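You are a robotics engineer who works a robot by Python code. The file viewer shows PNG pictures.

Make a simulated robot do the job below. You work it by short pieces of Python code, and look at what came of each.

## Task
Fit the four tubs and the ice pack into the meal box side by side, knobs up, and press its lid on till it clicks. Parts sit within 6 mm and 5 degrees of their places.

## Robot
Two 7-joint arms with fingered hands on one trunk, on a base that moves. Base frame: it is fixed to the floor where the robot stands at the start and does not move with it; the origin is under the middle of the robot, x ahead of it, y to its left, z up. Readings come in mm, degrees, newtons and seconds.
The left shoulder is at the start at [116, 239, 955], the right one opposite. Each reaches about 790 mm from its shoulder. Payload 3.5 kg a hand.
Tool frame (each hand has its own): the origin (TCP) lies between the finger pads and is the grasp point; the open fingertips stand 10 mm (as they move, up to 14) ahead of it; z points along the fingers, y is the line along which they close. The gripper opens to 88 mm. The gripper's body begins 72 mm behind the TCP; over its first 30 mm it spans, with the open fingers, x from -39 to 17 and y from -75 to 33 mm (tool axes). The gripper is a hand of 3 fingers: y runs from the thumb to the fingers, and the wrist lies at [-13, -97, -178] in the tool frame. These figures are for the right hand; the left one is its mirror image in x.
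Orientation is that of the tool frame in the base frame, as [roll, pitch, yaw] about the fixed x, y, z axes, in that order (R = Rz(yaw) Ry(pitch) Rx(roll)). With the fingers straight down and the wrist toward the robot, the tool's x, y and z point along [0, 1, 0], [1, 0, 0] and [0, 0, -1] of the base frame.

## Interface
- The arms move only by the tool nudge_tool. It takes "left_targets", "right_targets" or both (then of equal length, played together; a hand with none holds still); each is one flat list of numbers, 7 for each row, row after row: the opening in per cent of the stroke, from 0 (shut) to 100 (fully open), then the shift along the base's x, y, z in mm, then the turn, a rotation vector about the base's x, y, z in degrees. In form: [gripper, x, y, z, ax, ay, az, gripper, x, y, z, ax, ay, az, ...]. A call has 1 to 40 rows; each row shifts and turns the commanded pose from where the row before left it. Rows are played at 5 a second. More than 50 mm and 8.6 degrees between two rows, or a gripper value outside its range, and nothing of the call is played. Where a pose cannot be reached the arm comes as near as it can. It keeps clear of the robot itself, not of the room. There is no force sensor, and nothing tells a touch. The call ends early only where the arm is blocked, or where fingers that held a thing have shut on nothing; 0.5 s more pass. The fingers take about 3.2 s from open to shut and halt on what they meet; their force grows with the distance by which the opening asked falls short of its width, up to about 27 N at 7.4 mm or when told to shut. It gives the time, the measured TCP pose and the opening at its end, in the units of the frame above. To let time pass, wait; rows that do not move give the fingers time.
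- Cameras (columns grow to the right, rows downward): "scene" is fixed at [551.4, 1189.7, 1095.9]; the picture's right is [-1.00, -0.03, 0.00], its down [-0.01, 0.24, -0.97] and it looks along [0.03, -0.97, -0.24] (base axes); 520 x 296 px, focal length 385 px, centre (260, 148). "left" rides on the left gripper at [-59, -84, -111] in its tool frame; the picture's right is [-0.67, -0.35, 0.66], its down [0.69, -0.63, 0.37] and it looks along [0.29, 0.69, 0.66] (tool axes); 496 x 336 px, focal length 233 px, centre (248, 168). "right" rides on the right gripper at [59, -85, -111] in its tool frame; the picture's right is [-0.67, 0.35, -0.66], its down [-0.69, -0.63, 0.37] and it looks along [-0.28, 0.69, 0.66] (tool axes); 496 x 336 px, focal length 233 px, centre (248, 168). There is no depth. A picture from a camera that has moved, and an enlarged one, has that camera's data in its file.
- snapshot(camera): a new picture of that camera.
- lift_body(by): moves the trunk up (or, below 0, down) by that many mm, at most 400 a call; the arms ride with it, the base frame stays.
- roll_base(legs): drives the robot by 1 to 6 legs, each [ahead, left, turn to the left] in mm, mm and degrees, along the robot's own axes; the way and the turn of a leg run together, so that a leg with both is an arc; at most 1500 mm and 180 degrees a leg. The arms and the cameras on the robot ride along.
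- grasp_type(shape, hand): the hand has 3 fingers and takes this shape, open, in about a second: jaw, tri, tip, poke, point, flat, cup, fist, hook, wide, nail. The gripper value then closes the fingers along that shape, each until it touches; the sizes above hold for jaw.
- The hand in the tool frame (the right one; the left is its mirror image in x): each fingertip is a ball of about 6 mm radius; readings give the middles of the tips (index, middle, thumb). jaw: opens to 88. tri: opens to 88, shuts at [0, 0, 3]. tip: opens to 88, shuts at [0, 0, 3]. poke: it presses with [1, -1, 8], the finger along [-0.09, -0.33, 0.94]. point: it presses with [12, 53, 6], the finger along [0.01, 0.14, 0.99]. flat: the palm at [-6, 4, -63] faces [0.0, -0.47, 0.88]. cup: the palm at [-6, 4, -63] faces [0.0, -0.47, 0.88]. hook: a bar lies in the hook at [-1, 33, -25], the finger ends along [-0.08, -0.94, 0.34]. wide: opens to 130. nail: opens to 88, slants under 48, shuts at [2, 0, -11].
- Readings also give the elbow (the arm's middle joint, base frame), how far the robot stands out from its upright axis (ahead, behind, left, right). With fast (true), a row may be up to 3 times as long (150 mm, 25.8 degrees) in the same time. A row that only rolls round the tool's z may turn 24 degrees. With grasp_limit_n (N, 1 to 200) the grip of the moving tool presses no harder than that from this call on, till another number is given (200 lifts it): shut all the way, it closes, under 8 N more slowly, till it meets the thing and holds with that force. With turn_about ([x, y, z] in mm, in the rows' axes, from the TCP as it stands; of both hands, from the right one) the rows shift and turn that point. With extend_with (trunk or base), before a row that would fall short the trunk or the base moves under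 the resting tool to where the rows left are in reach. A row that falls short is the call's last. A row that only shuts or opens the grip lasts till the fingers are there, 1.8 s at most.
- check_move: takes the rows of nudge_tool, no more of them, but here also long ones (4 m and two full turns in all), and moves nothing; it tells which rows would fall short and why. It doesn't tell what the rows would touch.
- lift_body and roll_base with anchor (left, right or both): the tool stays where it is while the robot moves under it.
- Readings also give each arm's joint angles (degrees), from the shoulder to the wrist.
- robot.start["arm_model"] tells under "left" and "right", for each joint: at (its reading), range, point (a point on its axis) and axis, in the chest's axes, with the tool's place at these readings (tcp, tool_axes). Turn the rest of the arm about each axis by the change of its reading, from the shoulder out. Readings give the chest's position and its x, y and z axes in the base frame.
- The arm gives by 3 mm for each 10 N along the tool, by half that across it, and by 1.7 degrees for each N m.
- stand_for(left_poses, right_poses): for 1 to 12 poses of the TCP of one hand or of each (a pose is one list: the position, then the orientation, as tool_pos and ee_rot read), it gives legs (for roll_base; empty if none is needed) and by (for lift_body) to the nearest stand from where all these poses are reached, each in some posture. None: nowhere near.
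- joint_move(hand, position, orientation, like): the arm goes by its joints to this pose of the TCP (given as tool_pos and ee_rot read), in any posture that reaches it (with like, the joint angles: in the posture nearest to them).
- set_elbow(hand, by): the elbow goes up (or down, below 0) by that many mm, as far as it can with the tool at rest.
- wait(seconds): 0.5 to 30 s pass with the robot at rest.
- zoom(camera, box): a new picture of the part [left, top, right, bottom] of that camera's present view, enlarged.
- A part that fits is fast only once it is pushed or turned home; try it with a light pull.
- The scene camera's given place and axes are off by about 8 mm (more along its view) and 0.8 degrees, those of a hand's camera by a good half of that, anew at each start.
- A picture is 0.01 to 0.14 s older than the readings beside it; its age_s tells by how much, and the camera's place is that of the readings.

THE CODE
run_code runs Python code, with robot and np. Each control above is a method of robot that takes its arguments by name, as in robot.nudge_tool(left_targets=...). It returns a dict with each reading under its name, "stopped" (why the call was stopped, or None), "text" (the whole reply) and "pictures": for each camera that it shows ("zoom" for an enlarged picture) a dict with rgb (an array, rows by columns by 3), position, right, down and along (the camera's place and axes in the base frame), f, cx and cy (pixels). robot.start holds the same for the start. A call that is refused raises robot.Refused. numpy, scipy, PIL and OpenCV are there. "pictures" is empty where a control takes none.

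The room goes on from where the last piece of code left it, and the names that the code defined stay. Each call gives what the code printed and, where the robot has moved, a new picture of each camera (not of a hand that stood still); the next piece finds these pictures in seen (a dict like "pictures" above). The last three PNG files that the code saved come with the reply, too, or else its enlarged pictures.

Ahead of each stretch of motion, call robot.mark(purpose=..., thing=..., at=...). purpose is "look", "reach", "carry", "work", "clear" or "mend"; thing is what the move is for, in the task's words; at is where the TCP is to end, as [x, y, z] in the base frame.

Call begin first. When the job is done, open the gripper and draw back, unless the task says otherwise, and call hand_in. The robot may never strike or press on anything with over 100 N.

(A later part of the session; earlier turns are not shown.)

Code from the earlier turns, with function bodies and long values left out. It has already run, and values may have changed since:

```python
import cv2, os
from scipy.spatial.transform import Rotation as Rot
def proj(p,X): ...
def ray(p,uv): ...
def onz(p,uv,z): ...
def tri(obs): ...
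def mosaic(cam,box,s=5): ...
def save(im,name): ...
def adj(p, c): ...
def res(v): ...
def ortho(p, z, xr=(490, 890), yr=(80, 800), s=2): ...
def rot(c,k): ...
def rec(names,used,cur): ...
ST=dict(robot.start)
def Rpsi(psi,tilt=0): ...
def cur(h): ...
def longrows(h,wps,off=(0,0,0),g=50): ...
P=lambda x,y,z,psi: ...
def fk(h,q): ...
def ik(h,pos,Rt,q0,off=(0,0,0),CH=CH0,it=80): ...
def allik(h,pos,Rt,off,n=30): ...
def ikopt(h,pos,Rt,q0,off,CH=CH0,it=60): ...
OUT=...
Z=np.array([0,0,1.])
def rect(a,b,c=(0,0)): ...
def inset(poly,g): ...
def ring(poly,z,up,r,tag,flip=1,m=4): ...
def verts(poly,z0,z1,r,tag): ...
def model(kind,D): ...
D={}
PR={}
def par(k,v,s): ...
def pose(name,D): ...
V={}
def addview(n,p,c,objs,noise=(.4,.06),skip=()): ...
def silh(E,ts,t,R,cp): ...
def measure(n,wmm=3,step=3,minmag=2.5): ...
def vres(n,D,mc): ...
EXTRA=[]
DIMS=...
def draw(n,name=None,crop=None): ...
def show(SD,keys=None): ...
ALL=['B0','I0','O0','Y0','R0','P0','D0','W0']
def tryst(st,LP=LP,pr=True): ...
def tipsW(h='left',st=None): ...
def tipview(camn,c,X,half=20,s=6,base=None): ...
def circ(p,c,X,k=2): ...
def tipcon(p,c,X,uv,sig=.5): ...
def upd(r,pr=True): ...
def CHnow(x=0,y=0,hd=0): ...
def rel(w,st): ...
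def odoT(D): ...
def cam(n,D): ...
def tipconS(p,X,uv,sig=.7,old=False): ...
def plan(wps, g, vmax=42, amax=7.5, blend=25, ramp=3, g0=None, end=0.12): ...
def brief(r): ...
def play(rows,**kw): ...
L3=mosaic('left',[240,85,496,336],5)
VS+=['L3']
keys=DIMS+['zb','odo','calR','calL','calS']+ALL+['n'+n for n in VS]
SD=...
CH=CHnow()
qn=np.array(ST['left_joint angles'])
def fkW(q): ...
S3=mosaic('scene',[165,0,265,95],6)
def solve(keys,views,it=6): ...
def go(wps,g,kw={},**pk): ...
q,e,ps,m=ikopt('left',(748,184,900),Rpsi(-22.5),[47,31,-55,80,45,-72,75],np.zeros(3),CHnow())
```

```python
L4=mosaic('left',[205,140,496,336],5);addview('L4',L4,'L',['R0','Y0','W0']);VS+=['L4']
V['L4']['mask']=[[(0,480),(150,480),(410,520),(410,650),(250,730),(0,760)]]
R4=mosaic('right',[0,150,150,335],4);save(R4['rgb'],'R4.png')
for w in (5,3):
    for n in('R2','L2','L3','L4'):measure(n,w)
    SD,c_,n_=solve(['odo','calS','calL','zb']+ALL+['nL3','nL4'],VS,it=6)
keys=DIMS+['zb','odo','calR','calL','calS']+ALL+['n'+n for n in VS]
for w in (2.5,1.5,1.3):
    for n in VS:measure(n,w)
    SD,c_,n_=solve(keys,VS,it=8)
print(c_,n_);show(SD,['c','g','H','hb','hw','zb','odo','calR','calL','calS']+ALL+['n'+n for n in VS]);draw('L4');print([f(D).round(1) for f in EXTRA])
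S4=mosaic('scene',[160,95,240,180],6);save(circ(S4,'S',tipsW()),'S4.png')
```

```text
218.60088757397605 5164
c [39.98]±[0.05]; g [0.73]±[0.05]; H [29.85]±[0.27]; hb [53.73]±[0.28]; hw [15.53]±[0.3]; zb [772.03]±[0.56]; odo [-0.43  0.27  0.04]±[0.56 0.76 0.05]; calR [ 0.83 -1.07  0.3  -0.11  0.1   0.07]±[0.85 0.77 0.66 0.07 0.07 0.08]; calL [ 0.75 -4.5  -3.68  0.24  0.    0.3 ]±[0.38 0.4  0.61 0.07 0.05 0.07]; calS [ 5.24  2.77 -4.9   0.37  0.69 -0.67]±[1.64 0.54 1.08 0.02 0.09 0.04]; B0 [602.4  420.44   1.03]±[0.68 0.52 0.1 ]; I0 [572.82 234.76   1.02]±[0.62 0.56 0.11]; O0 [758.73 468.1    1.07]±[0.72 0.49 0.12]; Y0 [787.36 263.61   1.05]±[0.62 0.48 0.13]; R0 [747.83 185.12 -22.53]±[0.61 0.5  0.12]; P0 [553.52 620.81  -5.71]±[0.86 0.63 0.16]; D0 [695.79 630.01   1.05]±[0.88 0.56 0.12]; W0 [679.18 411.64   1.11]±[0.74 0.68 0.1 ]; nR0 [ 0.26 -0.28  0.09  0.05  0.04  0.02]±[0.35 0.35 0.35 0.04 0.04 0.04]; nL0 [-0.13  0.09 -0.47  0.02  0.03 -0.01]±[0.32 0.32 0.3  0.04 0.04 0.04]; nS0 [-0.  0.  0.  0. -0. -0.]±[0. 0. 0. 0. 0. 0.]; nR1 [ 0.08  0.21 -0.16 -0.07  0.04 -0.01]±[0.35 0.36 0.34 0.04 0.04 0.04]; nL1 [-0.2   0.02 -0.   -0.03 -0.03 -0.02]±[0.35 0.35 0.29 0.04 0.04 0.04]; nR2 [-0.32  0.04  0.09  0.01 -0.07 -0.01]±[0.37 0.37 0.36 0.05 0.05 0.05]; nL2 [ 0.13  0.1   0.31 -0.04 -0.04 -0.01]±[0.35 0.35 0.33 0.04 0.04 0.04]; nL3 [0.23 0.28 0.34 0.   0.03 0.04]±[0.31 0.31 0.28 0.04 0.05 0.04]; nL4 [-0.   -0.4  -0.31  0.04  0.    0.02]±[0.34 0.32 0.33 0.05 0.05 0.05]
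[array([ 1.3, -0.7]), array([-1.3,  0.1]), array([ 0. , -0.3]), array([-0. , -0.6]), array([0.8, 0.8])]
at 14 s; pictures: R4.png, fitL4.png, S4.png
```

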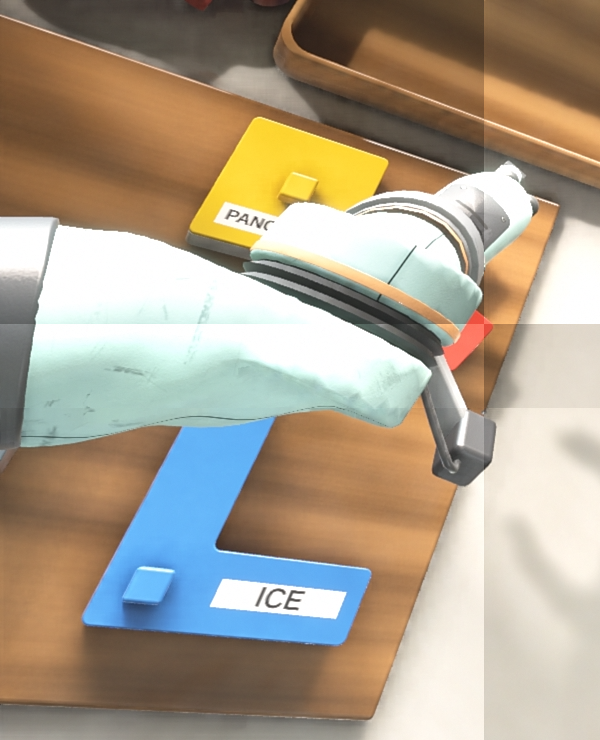

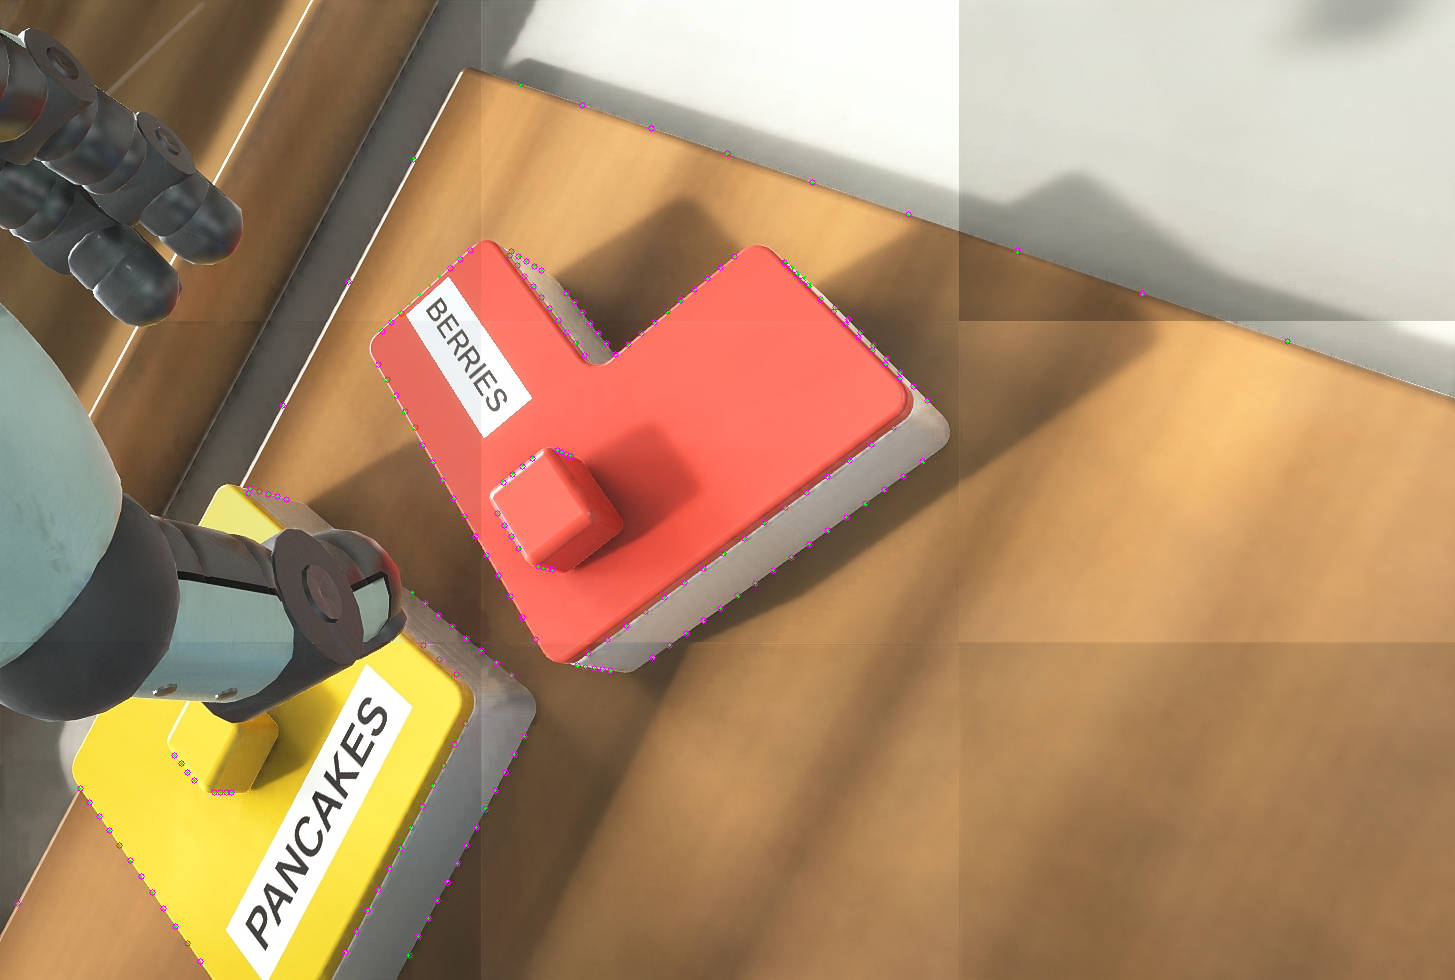

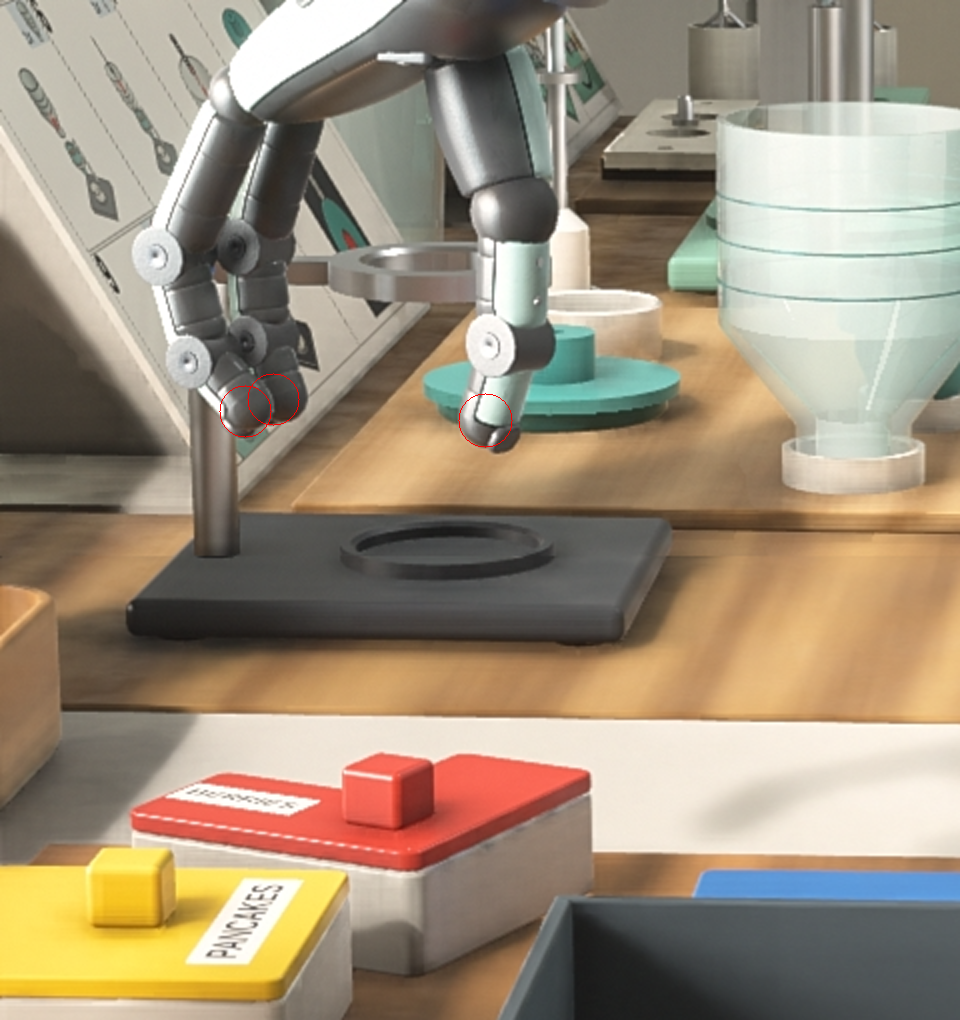

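```python
def gpos(xy,psi,z,ox=2.2): 
    a=np.radians(psi);return np.array([xy[0]+ox*np.sin(a),xy[1]-ox*np.cos(a),z])
tg=gpos(D['R0'],-22.5,813.0);print(tg)
robot.mark(purpose='reach',thing='berries tub',at=[float(x) for x in tg])
go([(tg,Rpsi(-22.5))],32,g0=50,vmax=30);
```

```text
[746.99266731 183.0831586  813.        ]
{'stopped': None, 'clock': 15.7, 'left_tool_pos': [747.0, 182.4, 812.5], 'left_ee_rot': [-180.0, 0.0, 67.2], 'left_finger_gap': 28.8, 'left_fingertips': [[-4.9, 19.1, 3.3], [8.8, 20.3, 2.4], [0.2, -20.0, 2.5]], 'left_joint angles': [43.4, 25.5, -55.0, 68.6, 35.9, -61.5, 71.0], 'left_elbow': [515.9, 469.4, 1067.9]}
at 16 s; pictures: scene, left
```

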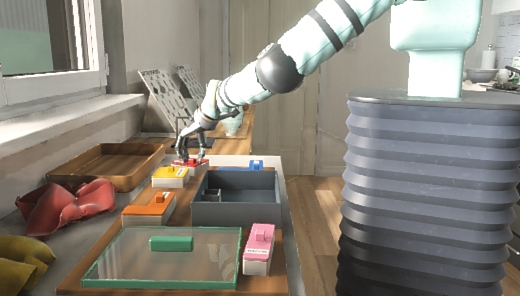

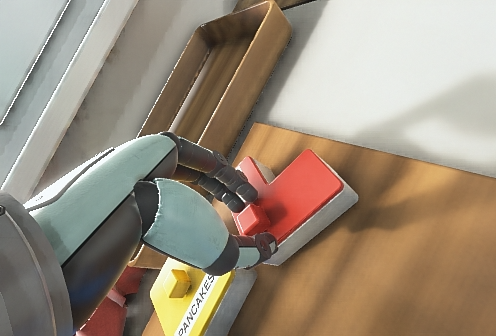

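```python
def handmask(p):
    # fingers and thumb in the left camera, in base pixels
    s=p['f']/232.7;o=np.array([p['cx']-248*s,p['cy']-168*s])
    pl=[[(0,190),(160,125),(222,150),(262,192),(262,208),(240,222),(222,215),(232,233),(272,228),(281,245),(272,261),(225,278),(150,262),(70,336),(0,336)]]
    return [np.array(a)*s+o for a in pl]
def intool(name):
    t,R=pose(name,D);p,Rt=cur('left');return Rt.inv().apply(t+R@[0,0,37]-p)
L5=mosaic('left',[150,110,400,336],4);addview('L5',L5,'L',['R0','Y0','W0']);V['L5']['mask']=handmask(L5);VS+=['L5']
keys=DIMS+['zb','odo','calR','calL','calS']+ALL+['n'+n for n in VS]
for w in (2,1.3):
    measure('L5',w);SD,c_,n_=solve(keys,VS,it=6)
show(SD,['zb','calL','R0','B0','nL5']);print(intool('R0'));draw('L5')
S5=mosaic('scene',[165,130,225,180],6);save(circ(S5,'S',tipsW(),3),'S5.png')
```

```text
zb [771.85]±[0.53]; calL [ 0.79 -4.5  -3.88  0.24 -0.01  0.28]±[0.38 0.39 0.59 0.07 0.05 0.06]; R0 [748.   184.77 -22.51]±[0.57 0.44 0.12]; B0 [602.38 420.2    1.04]±[0.66 0.5  0.1 ]; nL5 [-0.08  0.39 -0.26 -0.03 -0.    0.02]±[0.3  0.28 0.3  0.05 0.06 0.05]
[2.56754674 0.00179423 3.65299501]
at 16 s; pictures: fitL5.png, S5.png
```

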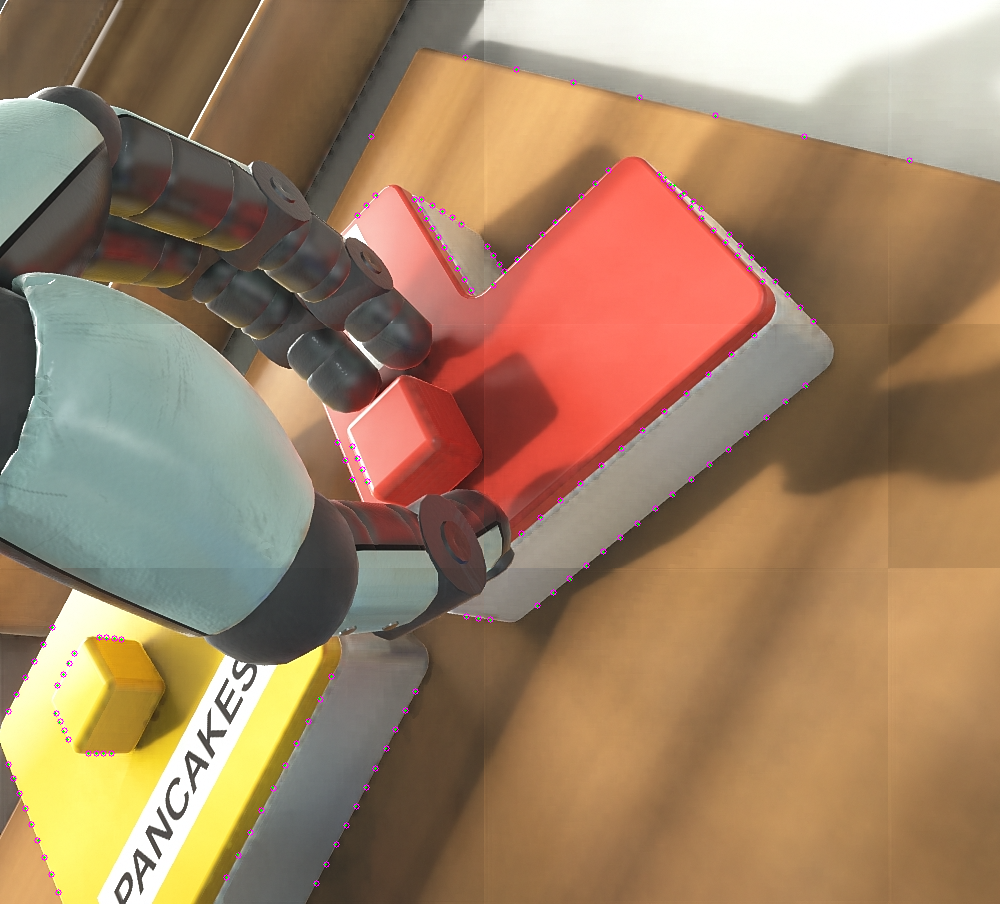

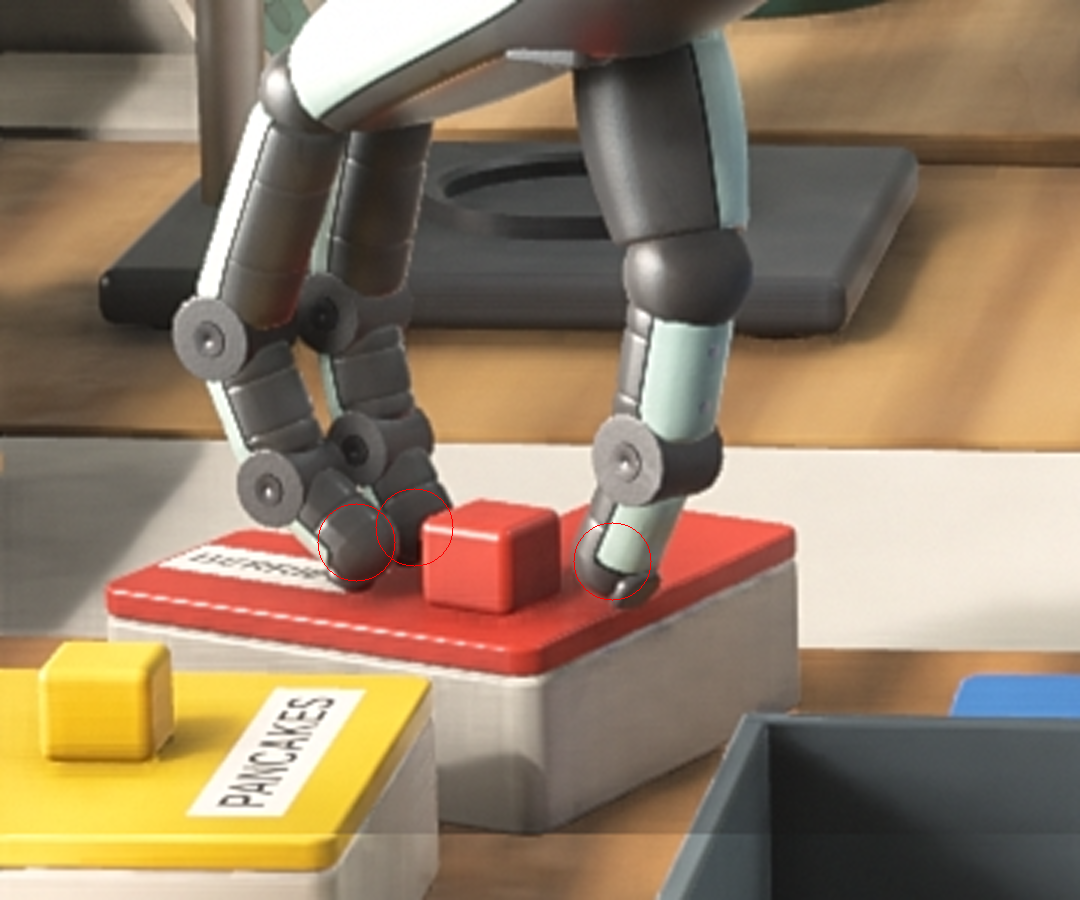

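```python
play([0,0,0,0,0,0,0],grasp_limit_n=14)
NV=[5]
def look(objs,free,box=(150,90,496,336),s=4,ws=(3,2,1.2),skip=(),sd=(.4,.06),dr=True):
    NV[0]+=1;n=f'L{NV[0]}';p=mosaic('left',list(box),s);addview(n,p,'L',objs,noise=sd,skip=skip);V[n]['mask']=handmask(p);V[n]['tool']=cur('left')
    for w in ws:
        measure(n,w);SD,c_,n_=solve(free+['n'+n],[n],it=8)
    print(n,round(c_,1),n_);show(SD);measure(n,1.2)
    if dr:draw(n)
    return n
def free6(new,old):
    t,R=pose(old,D);par(new,[t[0],t[1],D[old][2],t[2],0,0],[5,5,10,3,8,8])
def sview(X,half=(35,25),name='S.png',k=3):
    uv=proj(adj(robot.start['pictures']['scene'],D['calS']),np.array(X,float)).astype(int)
    p=mosaic('scene',[int(uv[0]-half[0]),int(uv[1]-half[1]),int(uv[0]+half[0]),int(min(296,uv[1]+half[1]))],6);save(circ(p,'S',tipsW(),k),name);return p
free6('R1h','R0');look(['R1h','Y0','W0'],['R1h']);print(intool('R1h'));sview(cur('left')[0]);
```

```text
{'stopped': None, 'clock': 17.4, 'left_tool_pos': [747.0, 182.3, 812.6], 'left_ee_rot': [179.9, 0.0, 67.2], 'left_finger_gap': 13.3, 'left_fingertips': [[-4.7, 11.6, 2.6], [9.8, 11.0, 2.2], [-0.9, -11.6, 2.1]], 'left_joint angles': [43.4, 25.5, -55.0, 68.7, 35.9, -61.5, 71.0], 'left_elbow': [515.9, 469.4, 1067.9]}
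L6 10.8 176
R1h [747.08 185.48 -21.45 771.83   0.25  -0.04]±[0.46 0.31 0.27 0.56 0.56 0.45]; nL6 [-0.13  0.41 -0.15 -0.04 -0.01 -0.  ]±[0.23 0.25 0.3  0.05 0.05 0.06]
[ 2.79884079 -1.12599768  3.76366814]
at 17 s; pictures: scene, left, fitL6.png, S.png
```

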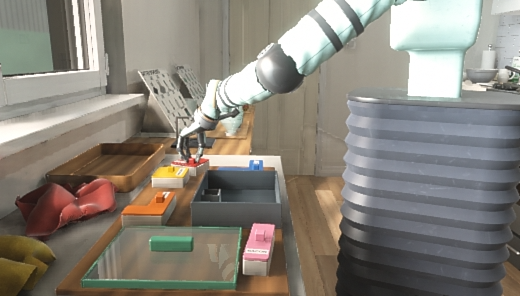

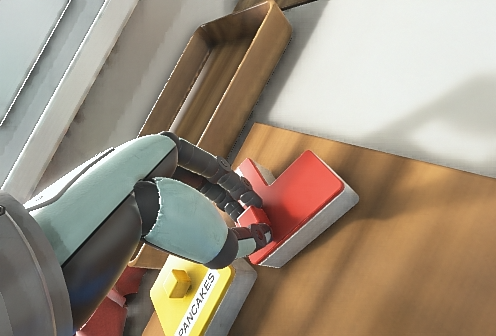

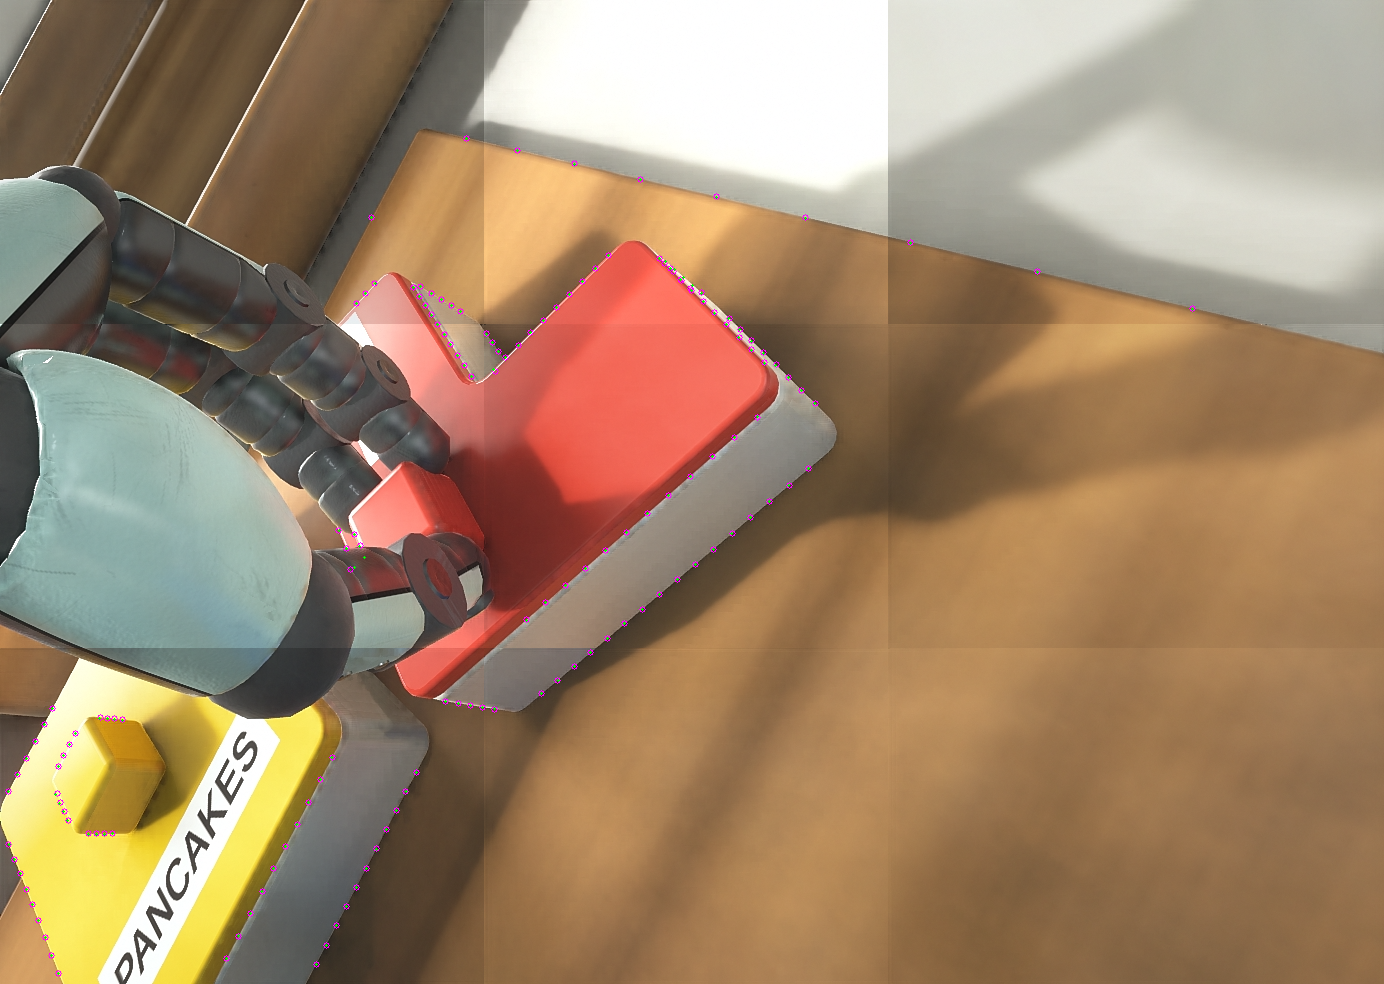

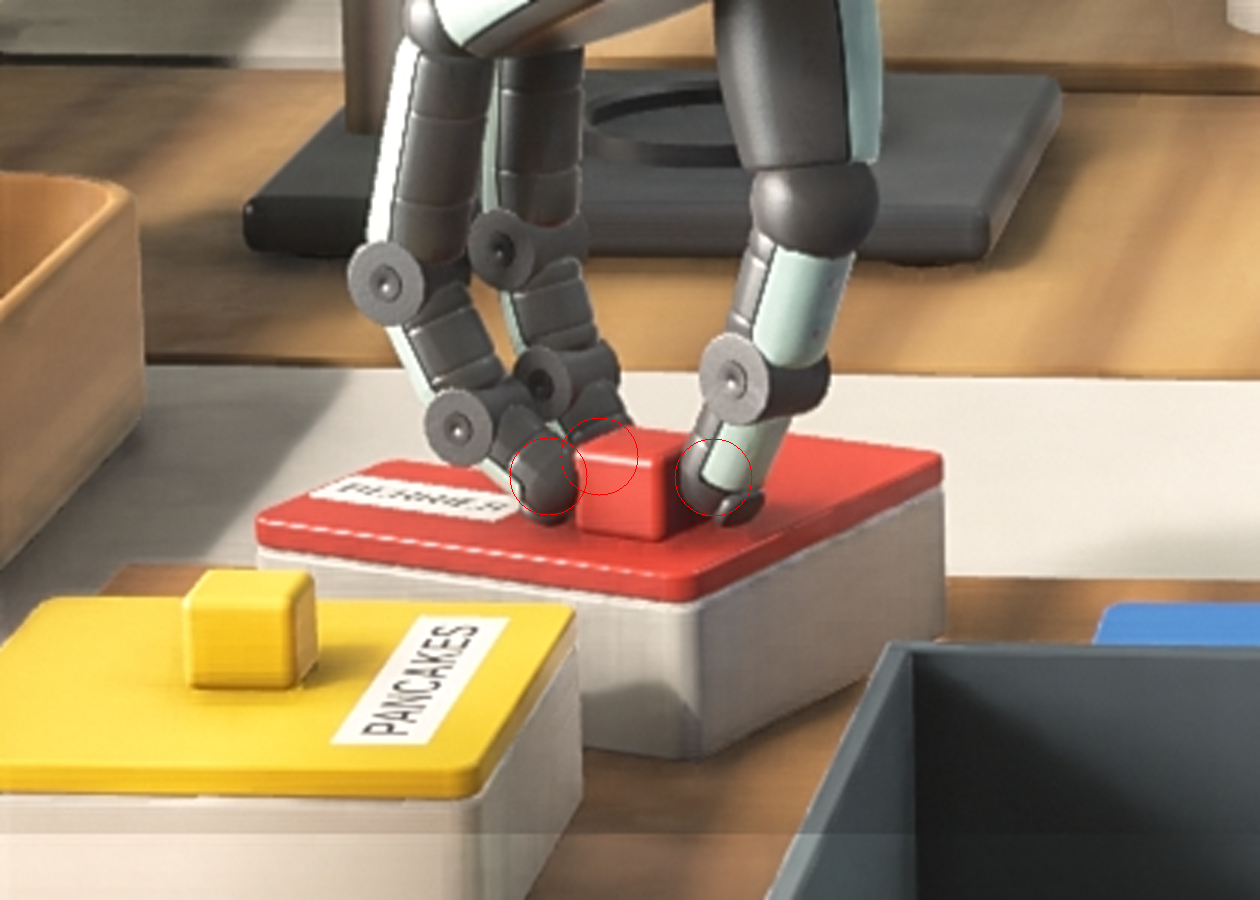

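```python
BOX=['B0']
def boxpose(x,y,z,yaw):
    t,R=pose(BOX[0],D);return t+R@np.array([x,y,z],float),Rot.from_matrix(R)*Rot.from_euler('z',yaw,degrees=True)
def inbox(name):
    tb,Rb=pose(BOX[0],D);t,R=pose(name,D);tl=Rb.T@(t-tb);Rl=Rb.T@R
    print(name,'in box',tl.round(2),'rpy',Rot.from_matrix(Rl).as_euler('ZYX',degrees=True)[::-1].round(2));return tl,Rl
def corners(name):
    tl,Rl=inbox(name);p=inset(np.array(OUT[name[0]])*D['c'][0],D['g'][0])
    for z in(0,30):print('  z',z,[tuple(map(float,(Rl@[a,b,z]+tl).round(1))) for a,b in p])
def toolfor(name,t1,R1,tool=None):
    t,R=pose(name,D);p,Rt=tool or cur('left');dR=R1*Rot.from_matrix(R).inv()
    return t1+dR.apply(p-t),dR*Rt
def carried(new,old,tool0):
    t,R=pose(old,D);p,Rt=cur('left');dR=Rt*tool0[1].inv();t1=p+dR.apply(t-tool0[0]);R1=dR.as_matrix()@R
    ax=np.cross(Z,R1[:,2]);rv=ax/(np.linalg.norm(ax)+1e-12)*np.arccos(np.clip(R1[2,2],-1,1));Rz=cv2.Rodrigues(rv)[0].T@R1
    par(new,[t1[0],t1[1],np.degrees(np.arctan2(Rz[1,0],Rz[0,0])),t1[2],*np.degrees(rv[:2])],[3,3,5,2,5,5]);print('pred',D[new].round(2))
tool0=cur('left');p0,Rt0=tool0
pT,RT=toolfor('R1h',*boxpose(51,-80,60,180));print(pT,RT.as_euler('xyz',degrees=True))
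robot.mark(purpose='carry',thing='berries tub',at=[float(x) for x in pT-[0,0,56]])
go([(p0+[0,0,55],Rt0),((715,255,892),Rpsi(-100)),(pT+[0,0,14],RT),(pT,RT)],0,blend=18)
carried('R2h','R1h',tool0)
```

```text
[653.72817124 343.93350444 872.62583383] [179.83847155   0.24639437 -90.30833796]
{'stopped': None, 'clock': 23.0, 'left_tool_pos': [653.8, 343.7, 872.0], 'left_ee_rot': [179.8, 0.2, -90.4], 'left_finger_gap': 11.9, 'left_fingertips': [[-5.4, 9.7, 3.4], [8.4, 11.0, 2.5], [-0.1, -13.3, 2.2]], 'left_joint angles': [52.4, 42.5, -61.3, 66.5, 139.3, -121.9, -88.2], 'left_elbow': [558.1, 528.1, 1141.1]}
pred [ 654.87  340.88 -179.05  831.22   -0.05    0.04]
at 23 s; pictures: scene, left
```

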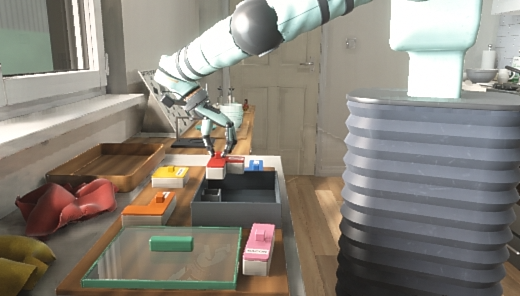

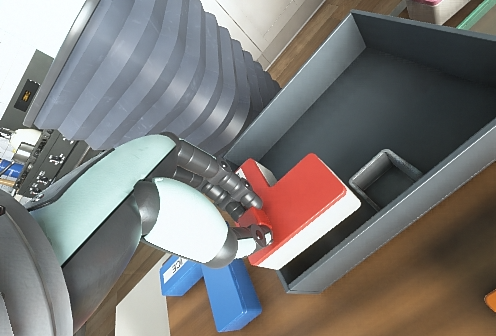

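```python
def slook(objs,box=(170,135,300,240),skip=()):
    NV[0]+=1;n=f'S{NV[0]}';p=mosaic('scene',list(box),6);addview(n,p,'S',objs,skip=skip)
    pt,Rt=cur('left');q=cam(n,D)
    hull=cv2.convexHull(proj(q,Rt.apply([[x,y,z] for x in(-13,18) for y,z in((-23,10),(23,10),(-38,-30),(38,-30),(-60,-90),(30,-90))])+pt).astype(np.float32))[:,0]
    V[n]['mask']=[hull];return n
n1=look(['R2h','B0','I0','W0','O0'],['R2h'],box=(150,0,496,336),ws=(4,3,2,1.2),sd=(1,.1),dr=False)
n2=slook(['R2h','B0','Y0','O0'])
PR['n'+n1]=(np.zeros(6),np.array([.4]*3+[.06]*3));VS+=[n1,n2]
keys=DIMS+['zb','odo','calR','calL','calS','R2h']+ALL+['n'+n for n in VS]
for w in (2.5,1.5,1.2):
    for n in(n1,n2):measure(n,w)
    SD,c_,n_=solve(keys,VS,it=6)
show(SD,['c','g','bx','by','t','hb','cw','cx','ch','zb','calL','B0','R2h','n'+n1]);corners('R2h');print(intool('R2h'));draw(n1);draw(n2)
```

```text
L7 16.3 273
R2h [ 655.99  340.9  -180.65  831.19   -1.65   -0.44]±[0.39 0.28 0.27 0.57 0.56 0.46]; nL7 [ 0.84  0.19 -1.29 -0.   -0.04  0.  ]±[0.32 0.28 0.15 0.06 0.07 0.05]
c [40.]±[0.04]; g [0.73]±[0.05]; bx [161.72]±[0.25]; by [201.84]±[0.3]; t [3.72]±[0.12]; hb [53.79]±[0.24]; cw [38.6]±[0.24]; cx [60.33]±[0.16]; ch [35.97]±[0.29]; zb [771.92]±[0.46]; calL [ 1.06 -4.65 -4.47  0.21 -0.01  0.27]±[0.29 0.3  0.34 0.07 0.04 0.06]; B0 [601.7  419.94   1.05]±[0.31 0.3  0.09]; R2h [ 655.36  340.72 -180.64  831.37   -1.44   -0.39]±[0.32 0.31 0.22 0.49 0.32 0.32]; nL7 [-0.01 -0.03 -0.23 -0.   -0.02  0.  ]±[0.32 0.33 0.33 0.05 0.05 0.05]
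R2h in box [ 52.2  -80.19  59.45] rpy [  1.44   0.41 178.31]
  z 0 [(70.9, -100.0, 60.1), (73.2, -21.5, 58.1), (34.7, -20.4, 57.8), (33.5, -60.4, 58.8), (-6.5, -59.2, 58.5), (-7.6, -97.7, 59.5)]
  z 30 [(70.7, -99.3, 90.1), (73.0, -20.8, 88.1), (34.5, -19.6, 87.8), (33.3, -59.6, 88.8), (-6.7, -58.4, 88.5), (-7.8, -96.9, 89.5)]
[ 2.04899678 -1.33002089  3.62925621]
at 23 s; pictures: fitL7.png, fitS8.png
```

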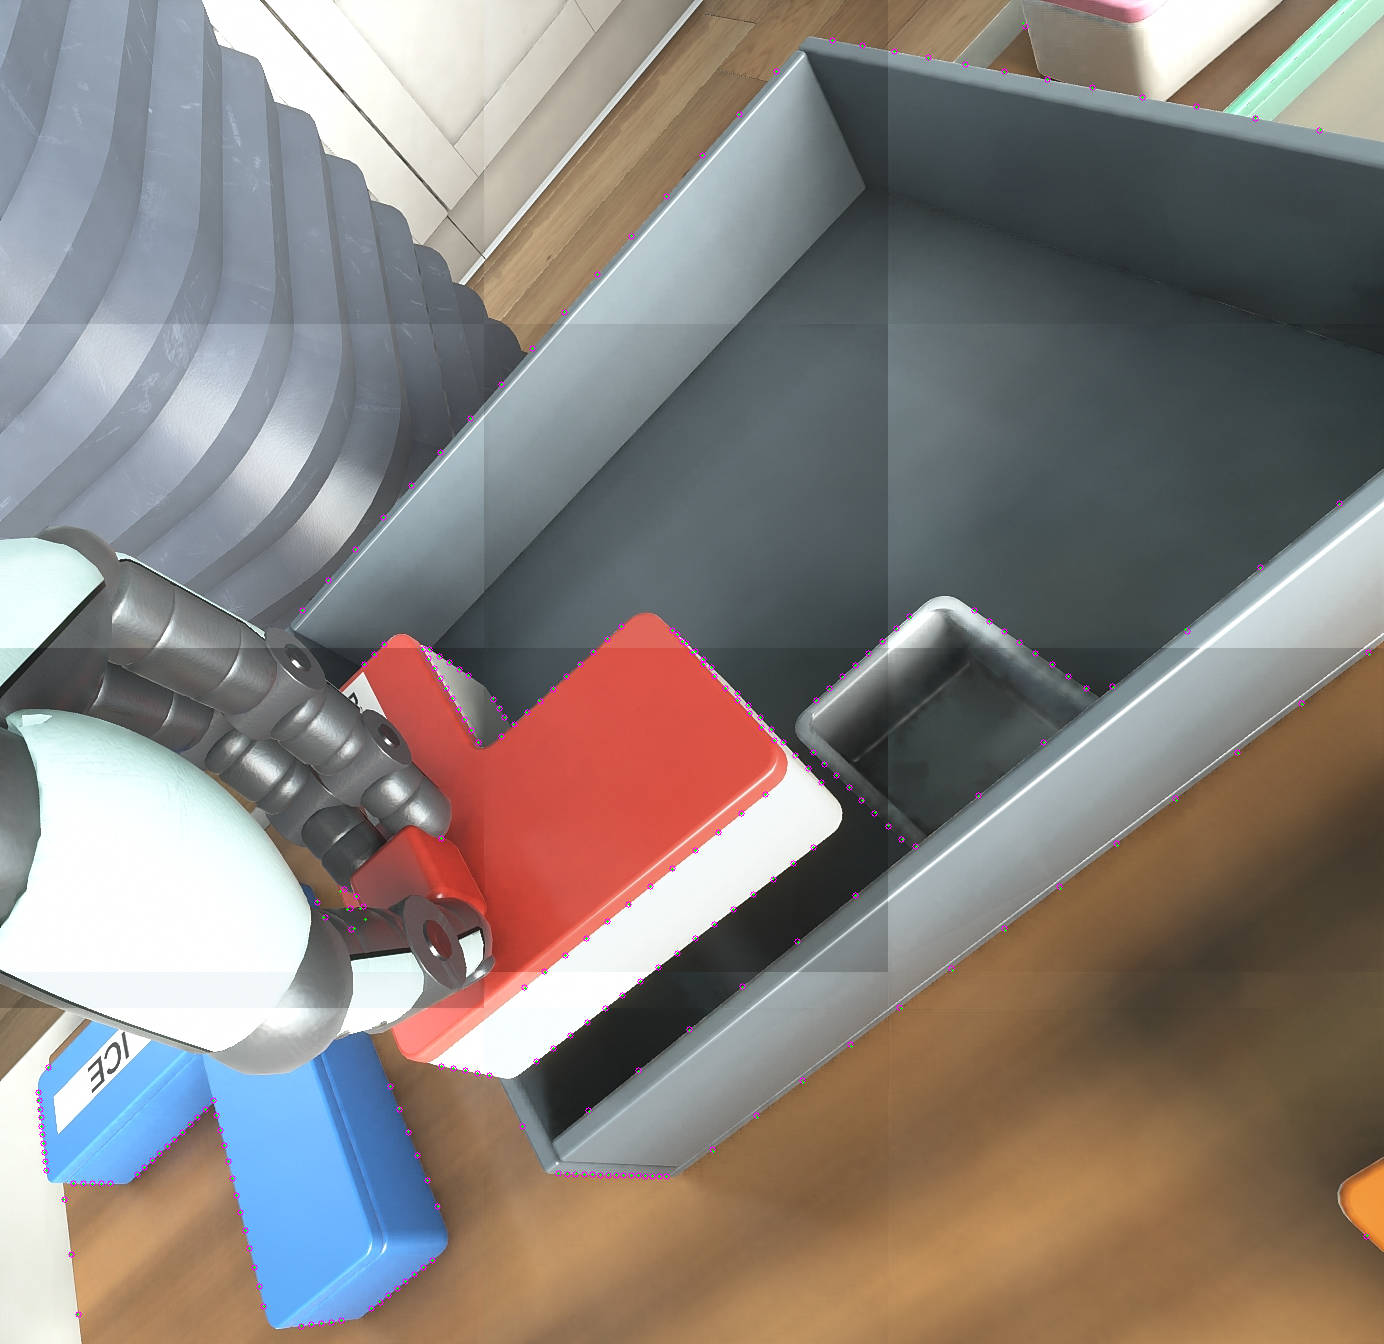

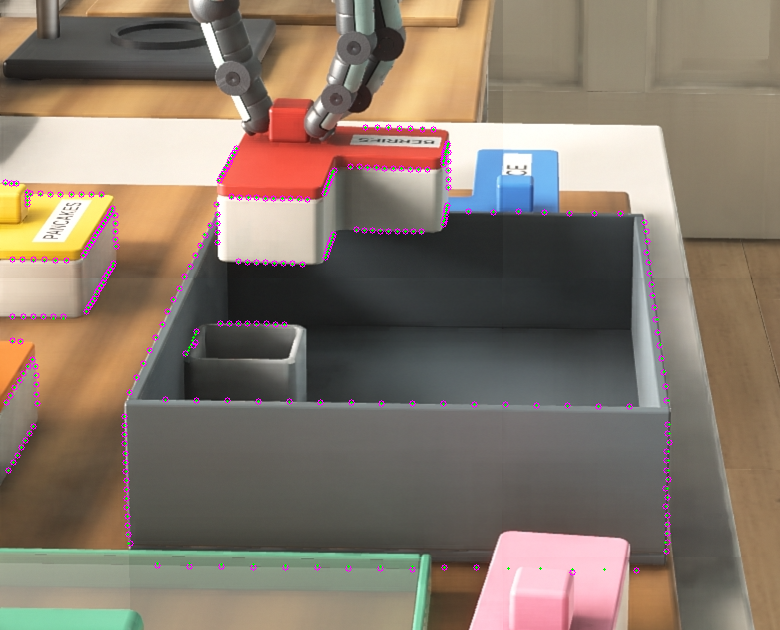

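```python
q=cam(n1,D);print([(z,proj(q,boxpose(-80.86,100.9,z,0)[0]).round(1)) for z in(2,3,4,5,6)])
def moveheld(name,new,targets,vmax=12,**pk):
    tool0=cur('left');w=[toolfor(name,*boxpose(*t)) for t in targets]
    go(w,0,vmax=vmax,blend=2,**pk);carried(new,name,tool0)
def check(name,others,sobjs=None,ws=(2.5,1.5,1.2),free=(),box=(150,0,496,336)):
    n1=look([name]+others,[name],box=box,ws=(3,2),dr=False);n2=slook([name]+(sobjs or others),skip=[(BOX[0],'bot')])
    for w in ws:
        for n in(n1,n2):measure(n,w)
        SD,c_,n_=solve([name,'n'+n1]+list(free),[n1,n2],it=6)
    print(c_,n_);show(SD);corners(name);print('knob in tool',intool(name).round(1));draw(n1);draw(n2);return n1,n2
moveheld('R2h','R3h',[(51,-79.8,57.5,180),(51,-80,41,180)],vmax=8,amax=1.5)
check('R3h',['B0','I0','W0'],['B0']);
```

```text
[(2, array([872.1, 197. ])), (3, array([870.9, 194.5])), (4, array([869.8, 192. ])), (5, array([868.7, 189.5])), (6, array([867.6, 187. ]))]
{'stopped': None, 'clock': 24.7, 'left_tool_pos': [653.7, 343.1, 855.7], 'left_ee_rot': [179.7, 1.7, -88.8], 'left_finger_gap': 11.9, 'left_fingertips': [[-5.4, 9.7, 3.4], [8.4, 11.0, 2.5], [-0.1, -13.3, 2.2]], 'left_joint angles': [51.7, 40.2, -61.6, 62.8, 137.0, -120.8, -88.9], 'left_elbow': [557.0, 520.1, 1134.1]}
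pred [ 655.25  341.23 -179.05  815.01    0.07   -0.3 ]
L9 25.0 248
R3h [ 653.97  341.29 -178.87  813.69   -0.53   -0.25]±[0.39 0.28 0.29 0.57 0.58 0.46]; nL9 [-0.1   0.2  -0.83 -0.   -0.01  0.02]±[0.22 0.2  0.16 0.04 0.05 0.04]
27.720052452172375 443
R3h [ 654.02  341.34 -179.03  813.82   -0.24   -0.2 ]±[0.19 0.22 0.2  0.26 0.3  0.32]; nL9 [-0.13  0.2  -0.84  0.   -0.01  0.02]±[0.21 0.2  0.15 0.04 0.05 0.04]
R3h in box [ 50.88 -79.54  41.9 ] rpy [  0.24   0.2  179.93]
  z 0 [(70.1, -98.8, 42.1), (70.2, -20.3, 41.7), (31.7, -20.2, 41.6), (31.6, -60.2, 41.8), (-8.4, -60.2, 41.6), (-8.4, -98.7, 41.8)]
  z 30 [(70.0, -98.7, 72.1), (70.1, -20.2, 71.7), (31.6, -20.1, 71.6), (31.5, -60.1, 71.8), (-8.5, -60.1, 71.6), (-8.5, -98.6, 71.8)]
knob in tool [ 1.7 -0.2  4.8]
at 25 s; pictures: scene, left, fitL9.png, fitS10.png
```

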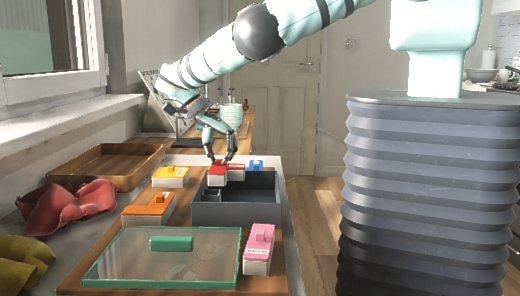

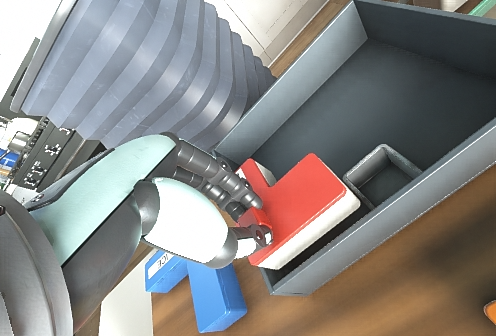

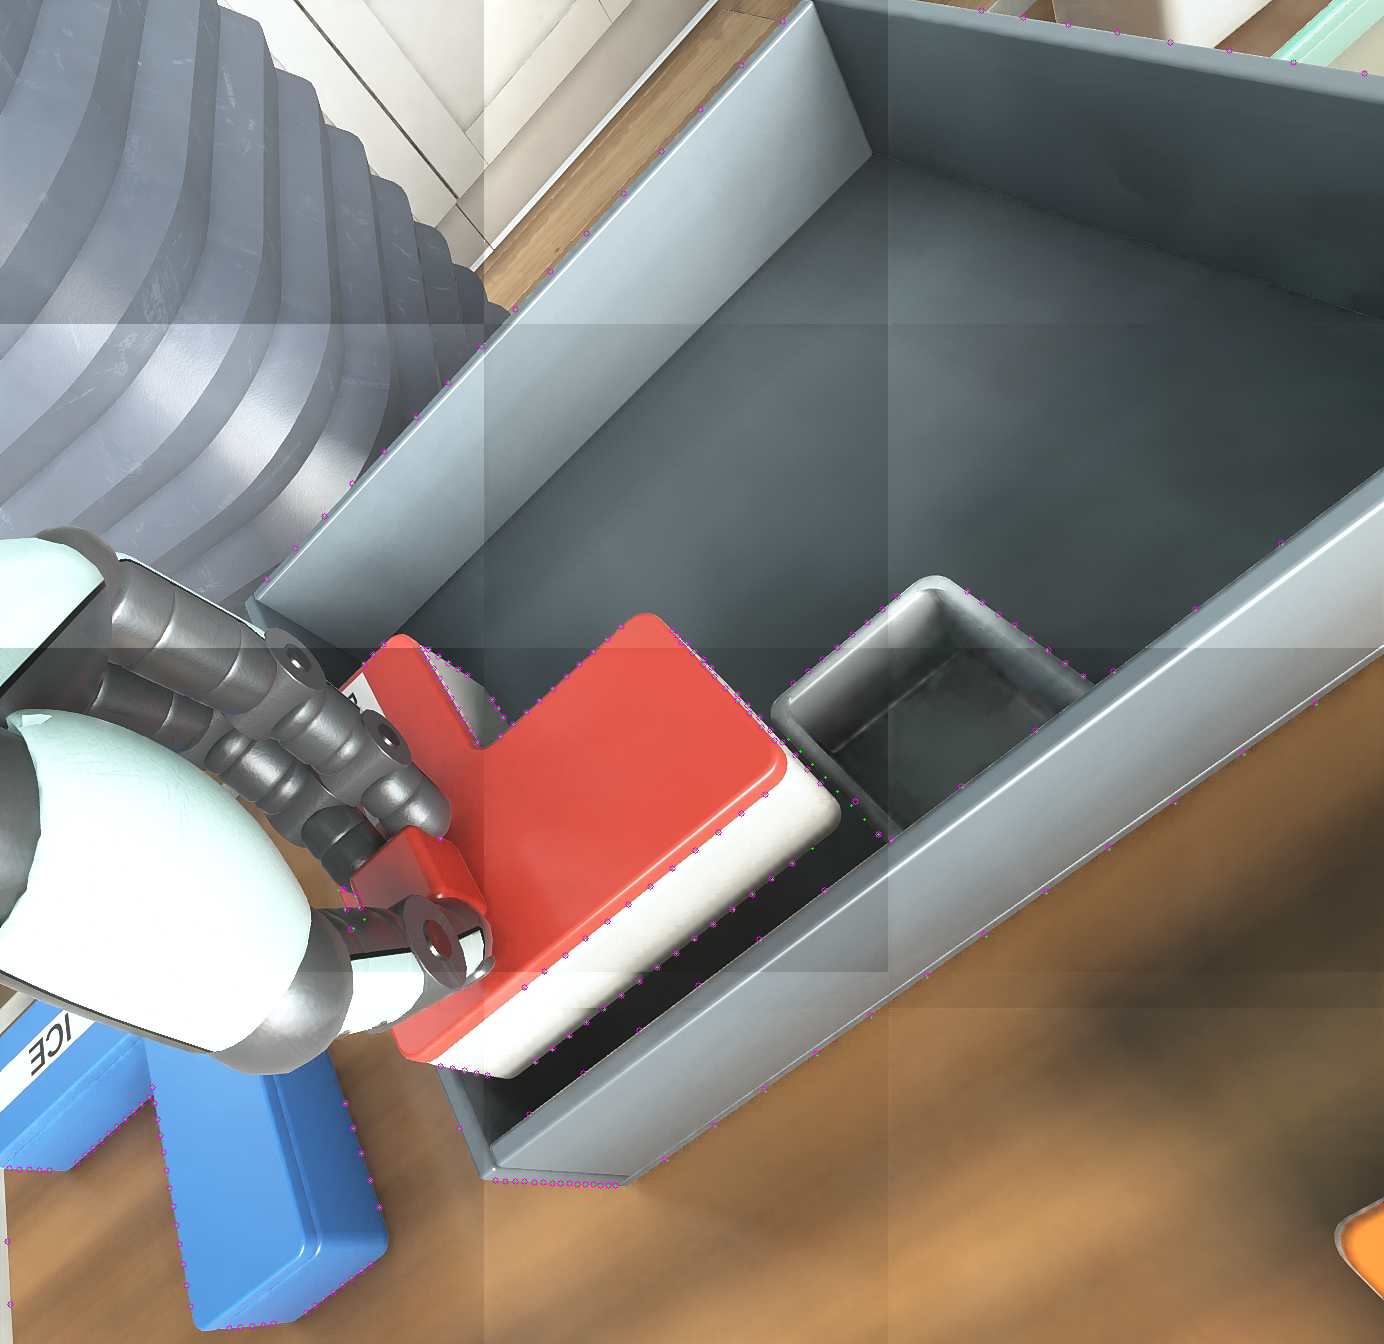

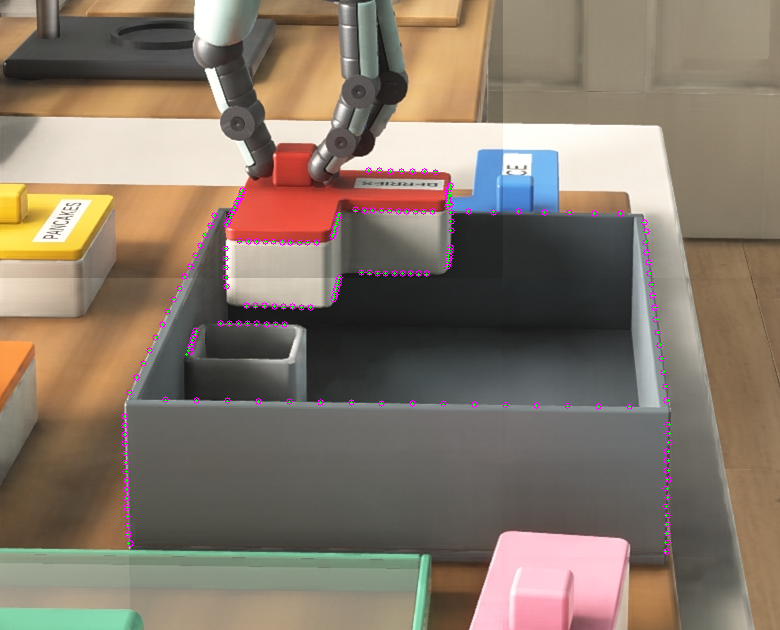

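```python
par('fl',6,.5);look.__defaults__=((150,90,496,336),4,(3,2,1.2),(),(.7,.08),True)
moveheld('R3h','R4h',[(51,-80.1,38.5,180),(51,-80.1,6.2,180)],vmax=10,amax=1.5)
check('R4h',['B0','I0','W0'],['B0']);
```

```text
{'stopped': None, 'clock': 26.2, 'left_tool_pos': [653.1, 343.4, 819.9], 'left_ee_rot': [179.0, 2.1, -88.8], 'left_finger_gap': 11.9, 'left_fingertips': [[-5.4, 9.7, 3.4], [8.4, 11.0, 2.5], [-0.1, -13.3, 2.2]], 'left_joint angles': [50.4, 34.8, -61.1, 53.3, 132.7, -119.4, -94.8], 'left_elbow': [550.8, 496.1, 1115.2]}
pred [ 652.91  341.93 -179.    778.01    0.15    0.51]
L11 26.7 174
R4h [ 652.98  340.5  -178.93  778.21   -0.26    0.52]±[0.79 0.44 0.34 0.92 0.82 0.82]; nL11 [ 0.12 -1.08  0.17  0.03 -0.   -0.  ]±[0.27 0.23 0.23 0.07 0.07 0.06]
25.20878729533464 363
R4h [ 653.45  340.73 -179.04  778.64    0.16    0.65]±[0.23 0.26 0.23 0.36 0.4  0.48]; nL11 [ 0.08 -1.05  0.12  0.04  0.   -0.02]±[0.26 0.22 0.2  0.06 0.07 0.06]
R4h in box [ 50.3  -80.14   6.72] rpy [ -0.17  -0.64 179.91]
  z 0 [(69.5, -99.4, 6.4), (69.7, -20.9, 6.7), (31.1, -20.8, 7.1), (31.1, -60.8, 7.0), (-8.9, -60.8, 7.4), (-9.0, -99.3, 7.3)]
  z 30 [(69.9, -99.5, 36.4), (70.0, -21.0, 36.7), (31.5, -20.9, 37.1), (31.4, -60.9, 37.0), (-8.6, -60.9, 37.4), (-8.7, -99.4, 37.3)]
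knob in tool [ 2.9 -0.8  4.1]
at 26 s; pictures: scene, left, fitL11.png, fitS12.png
```

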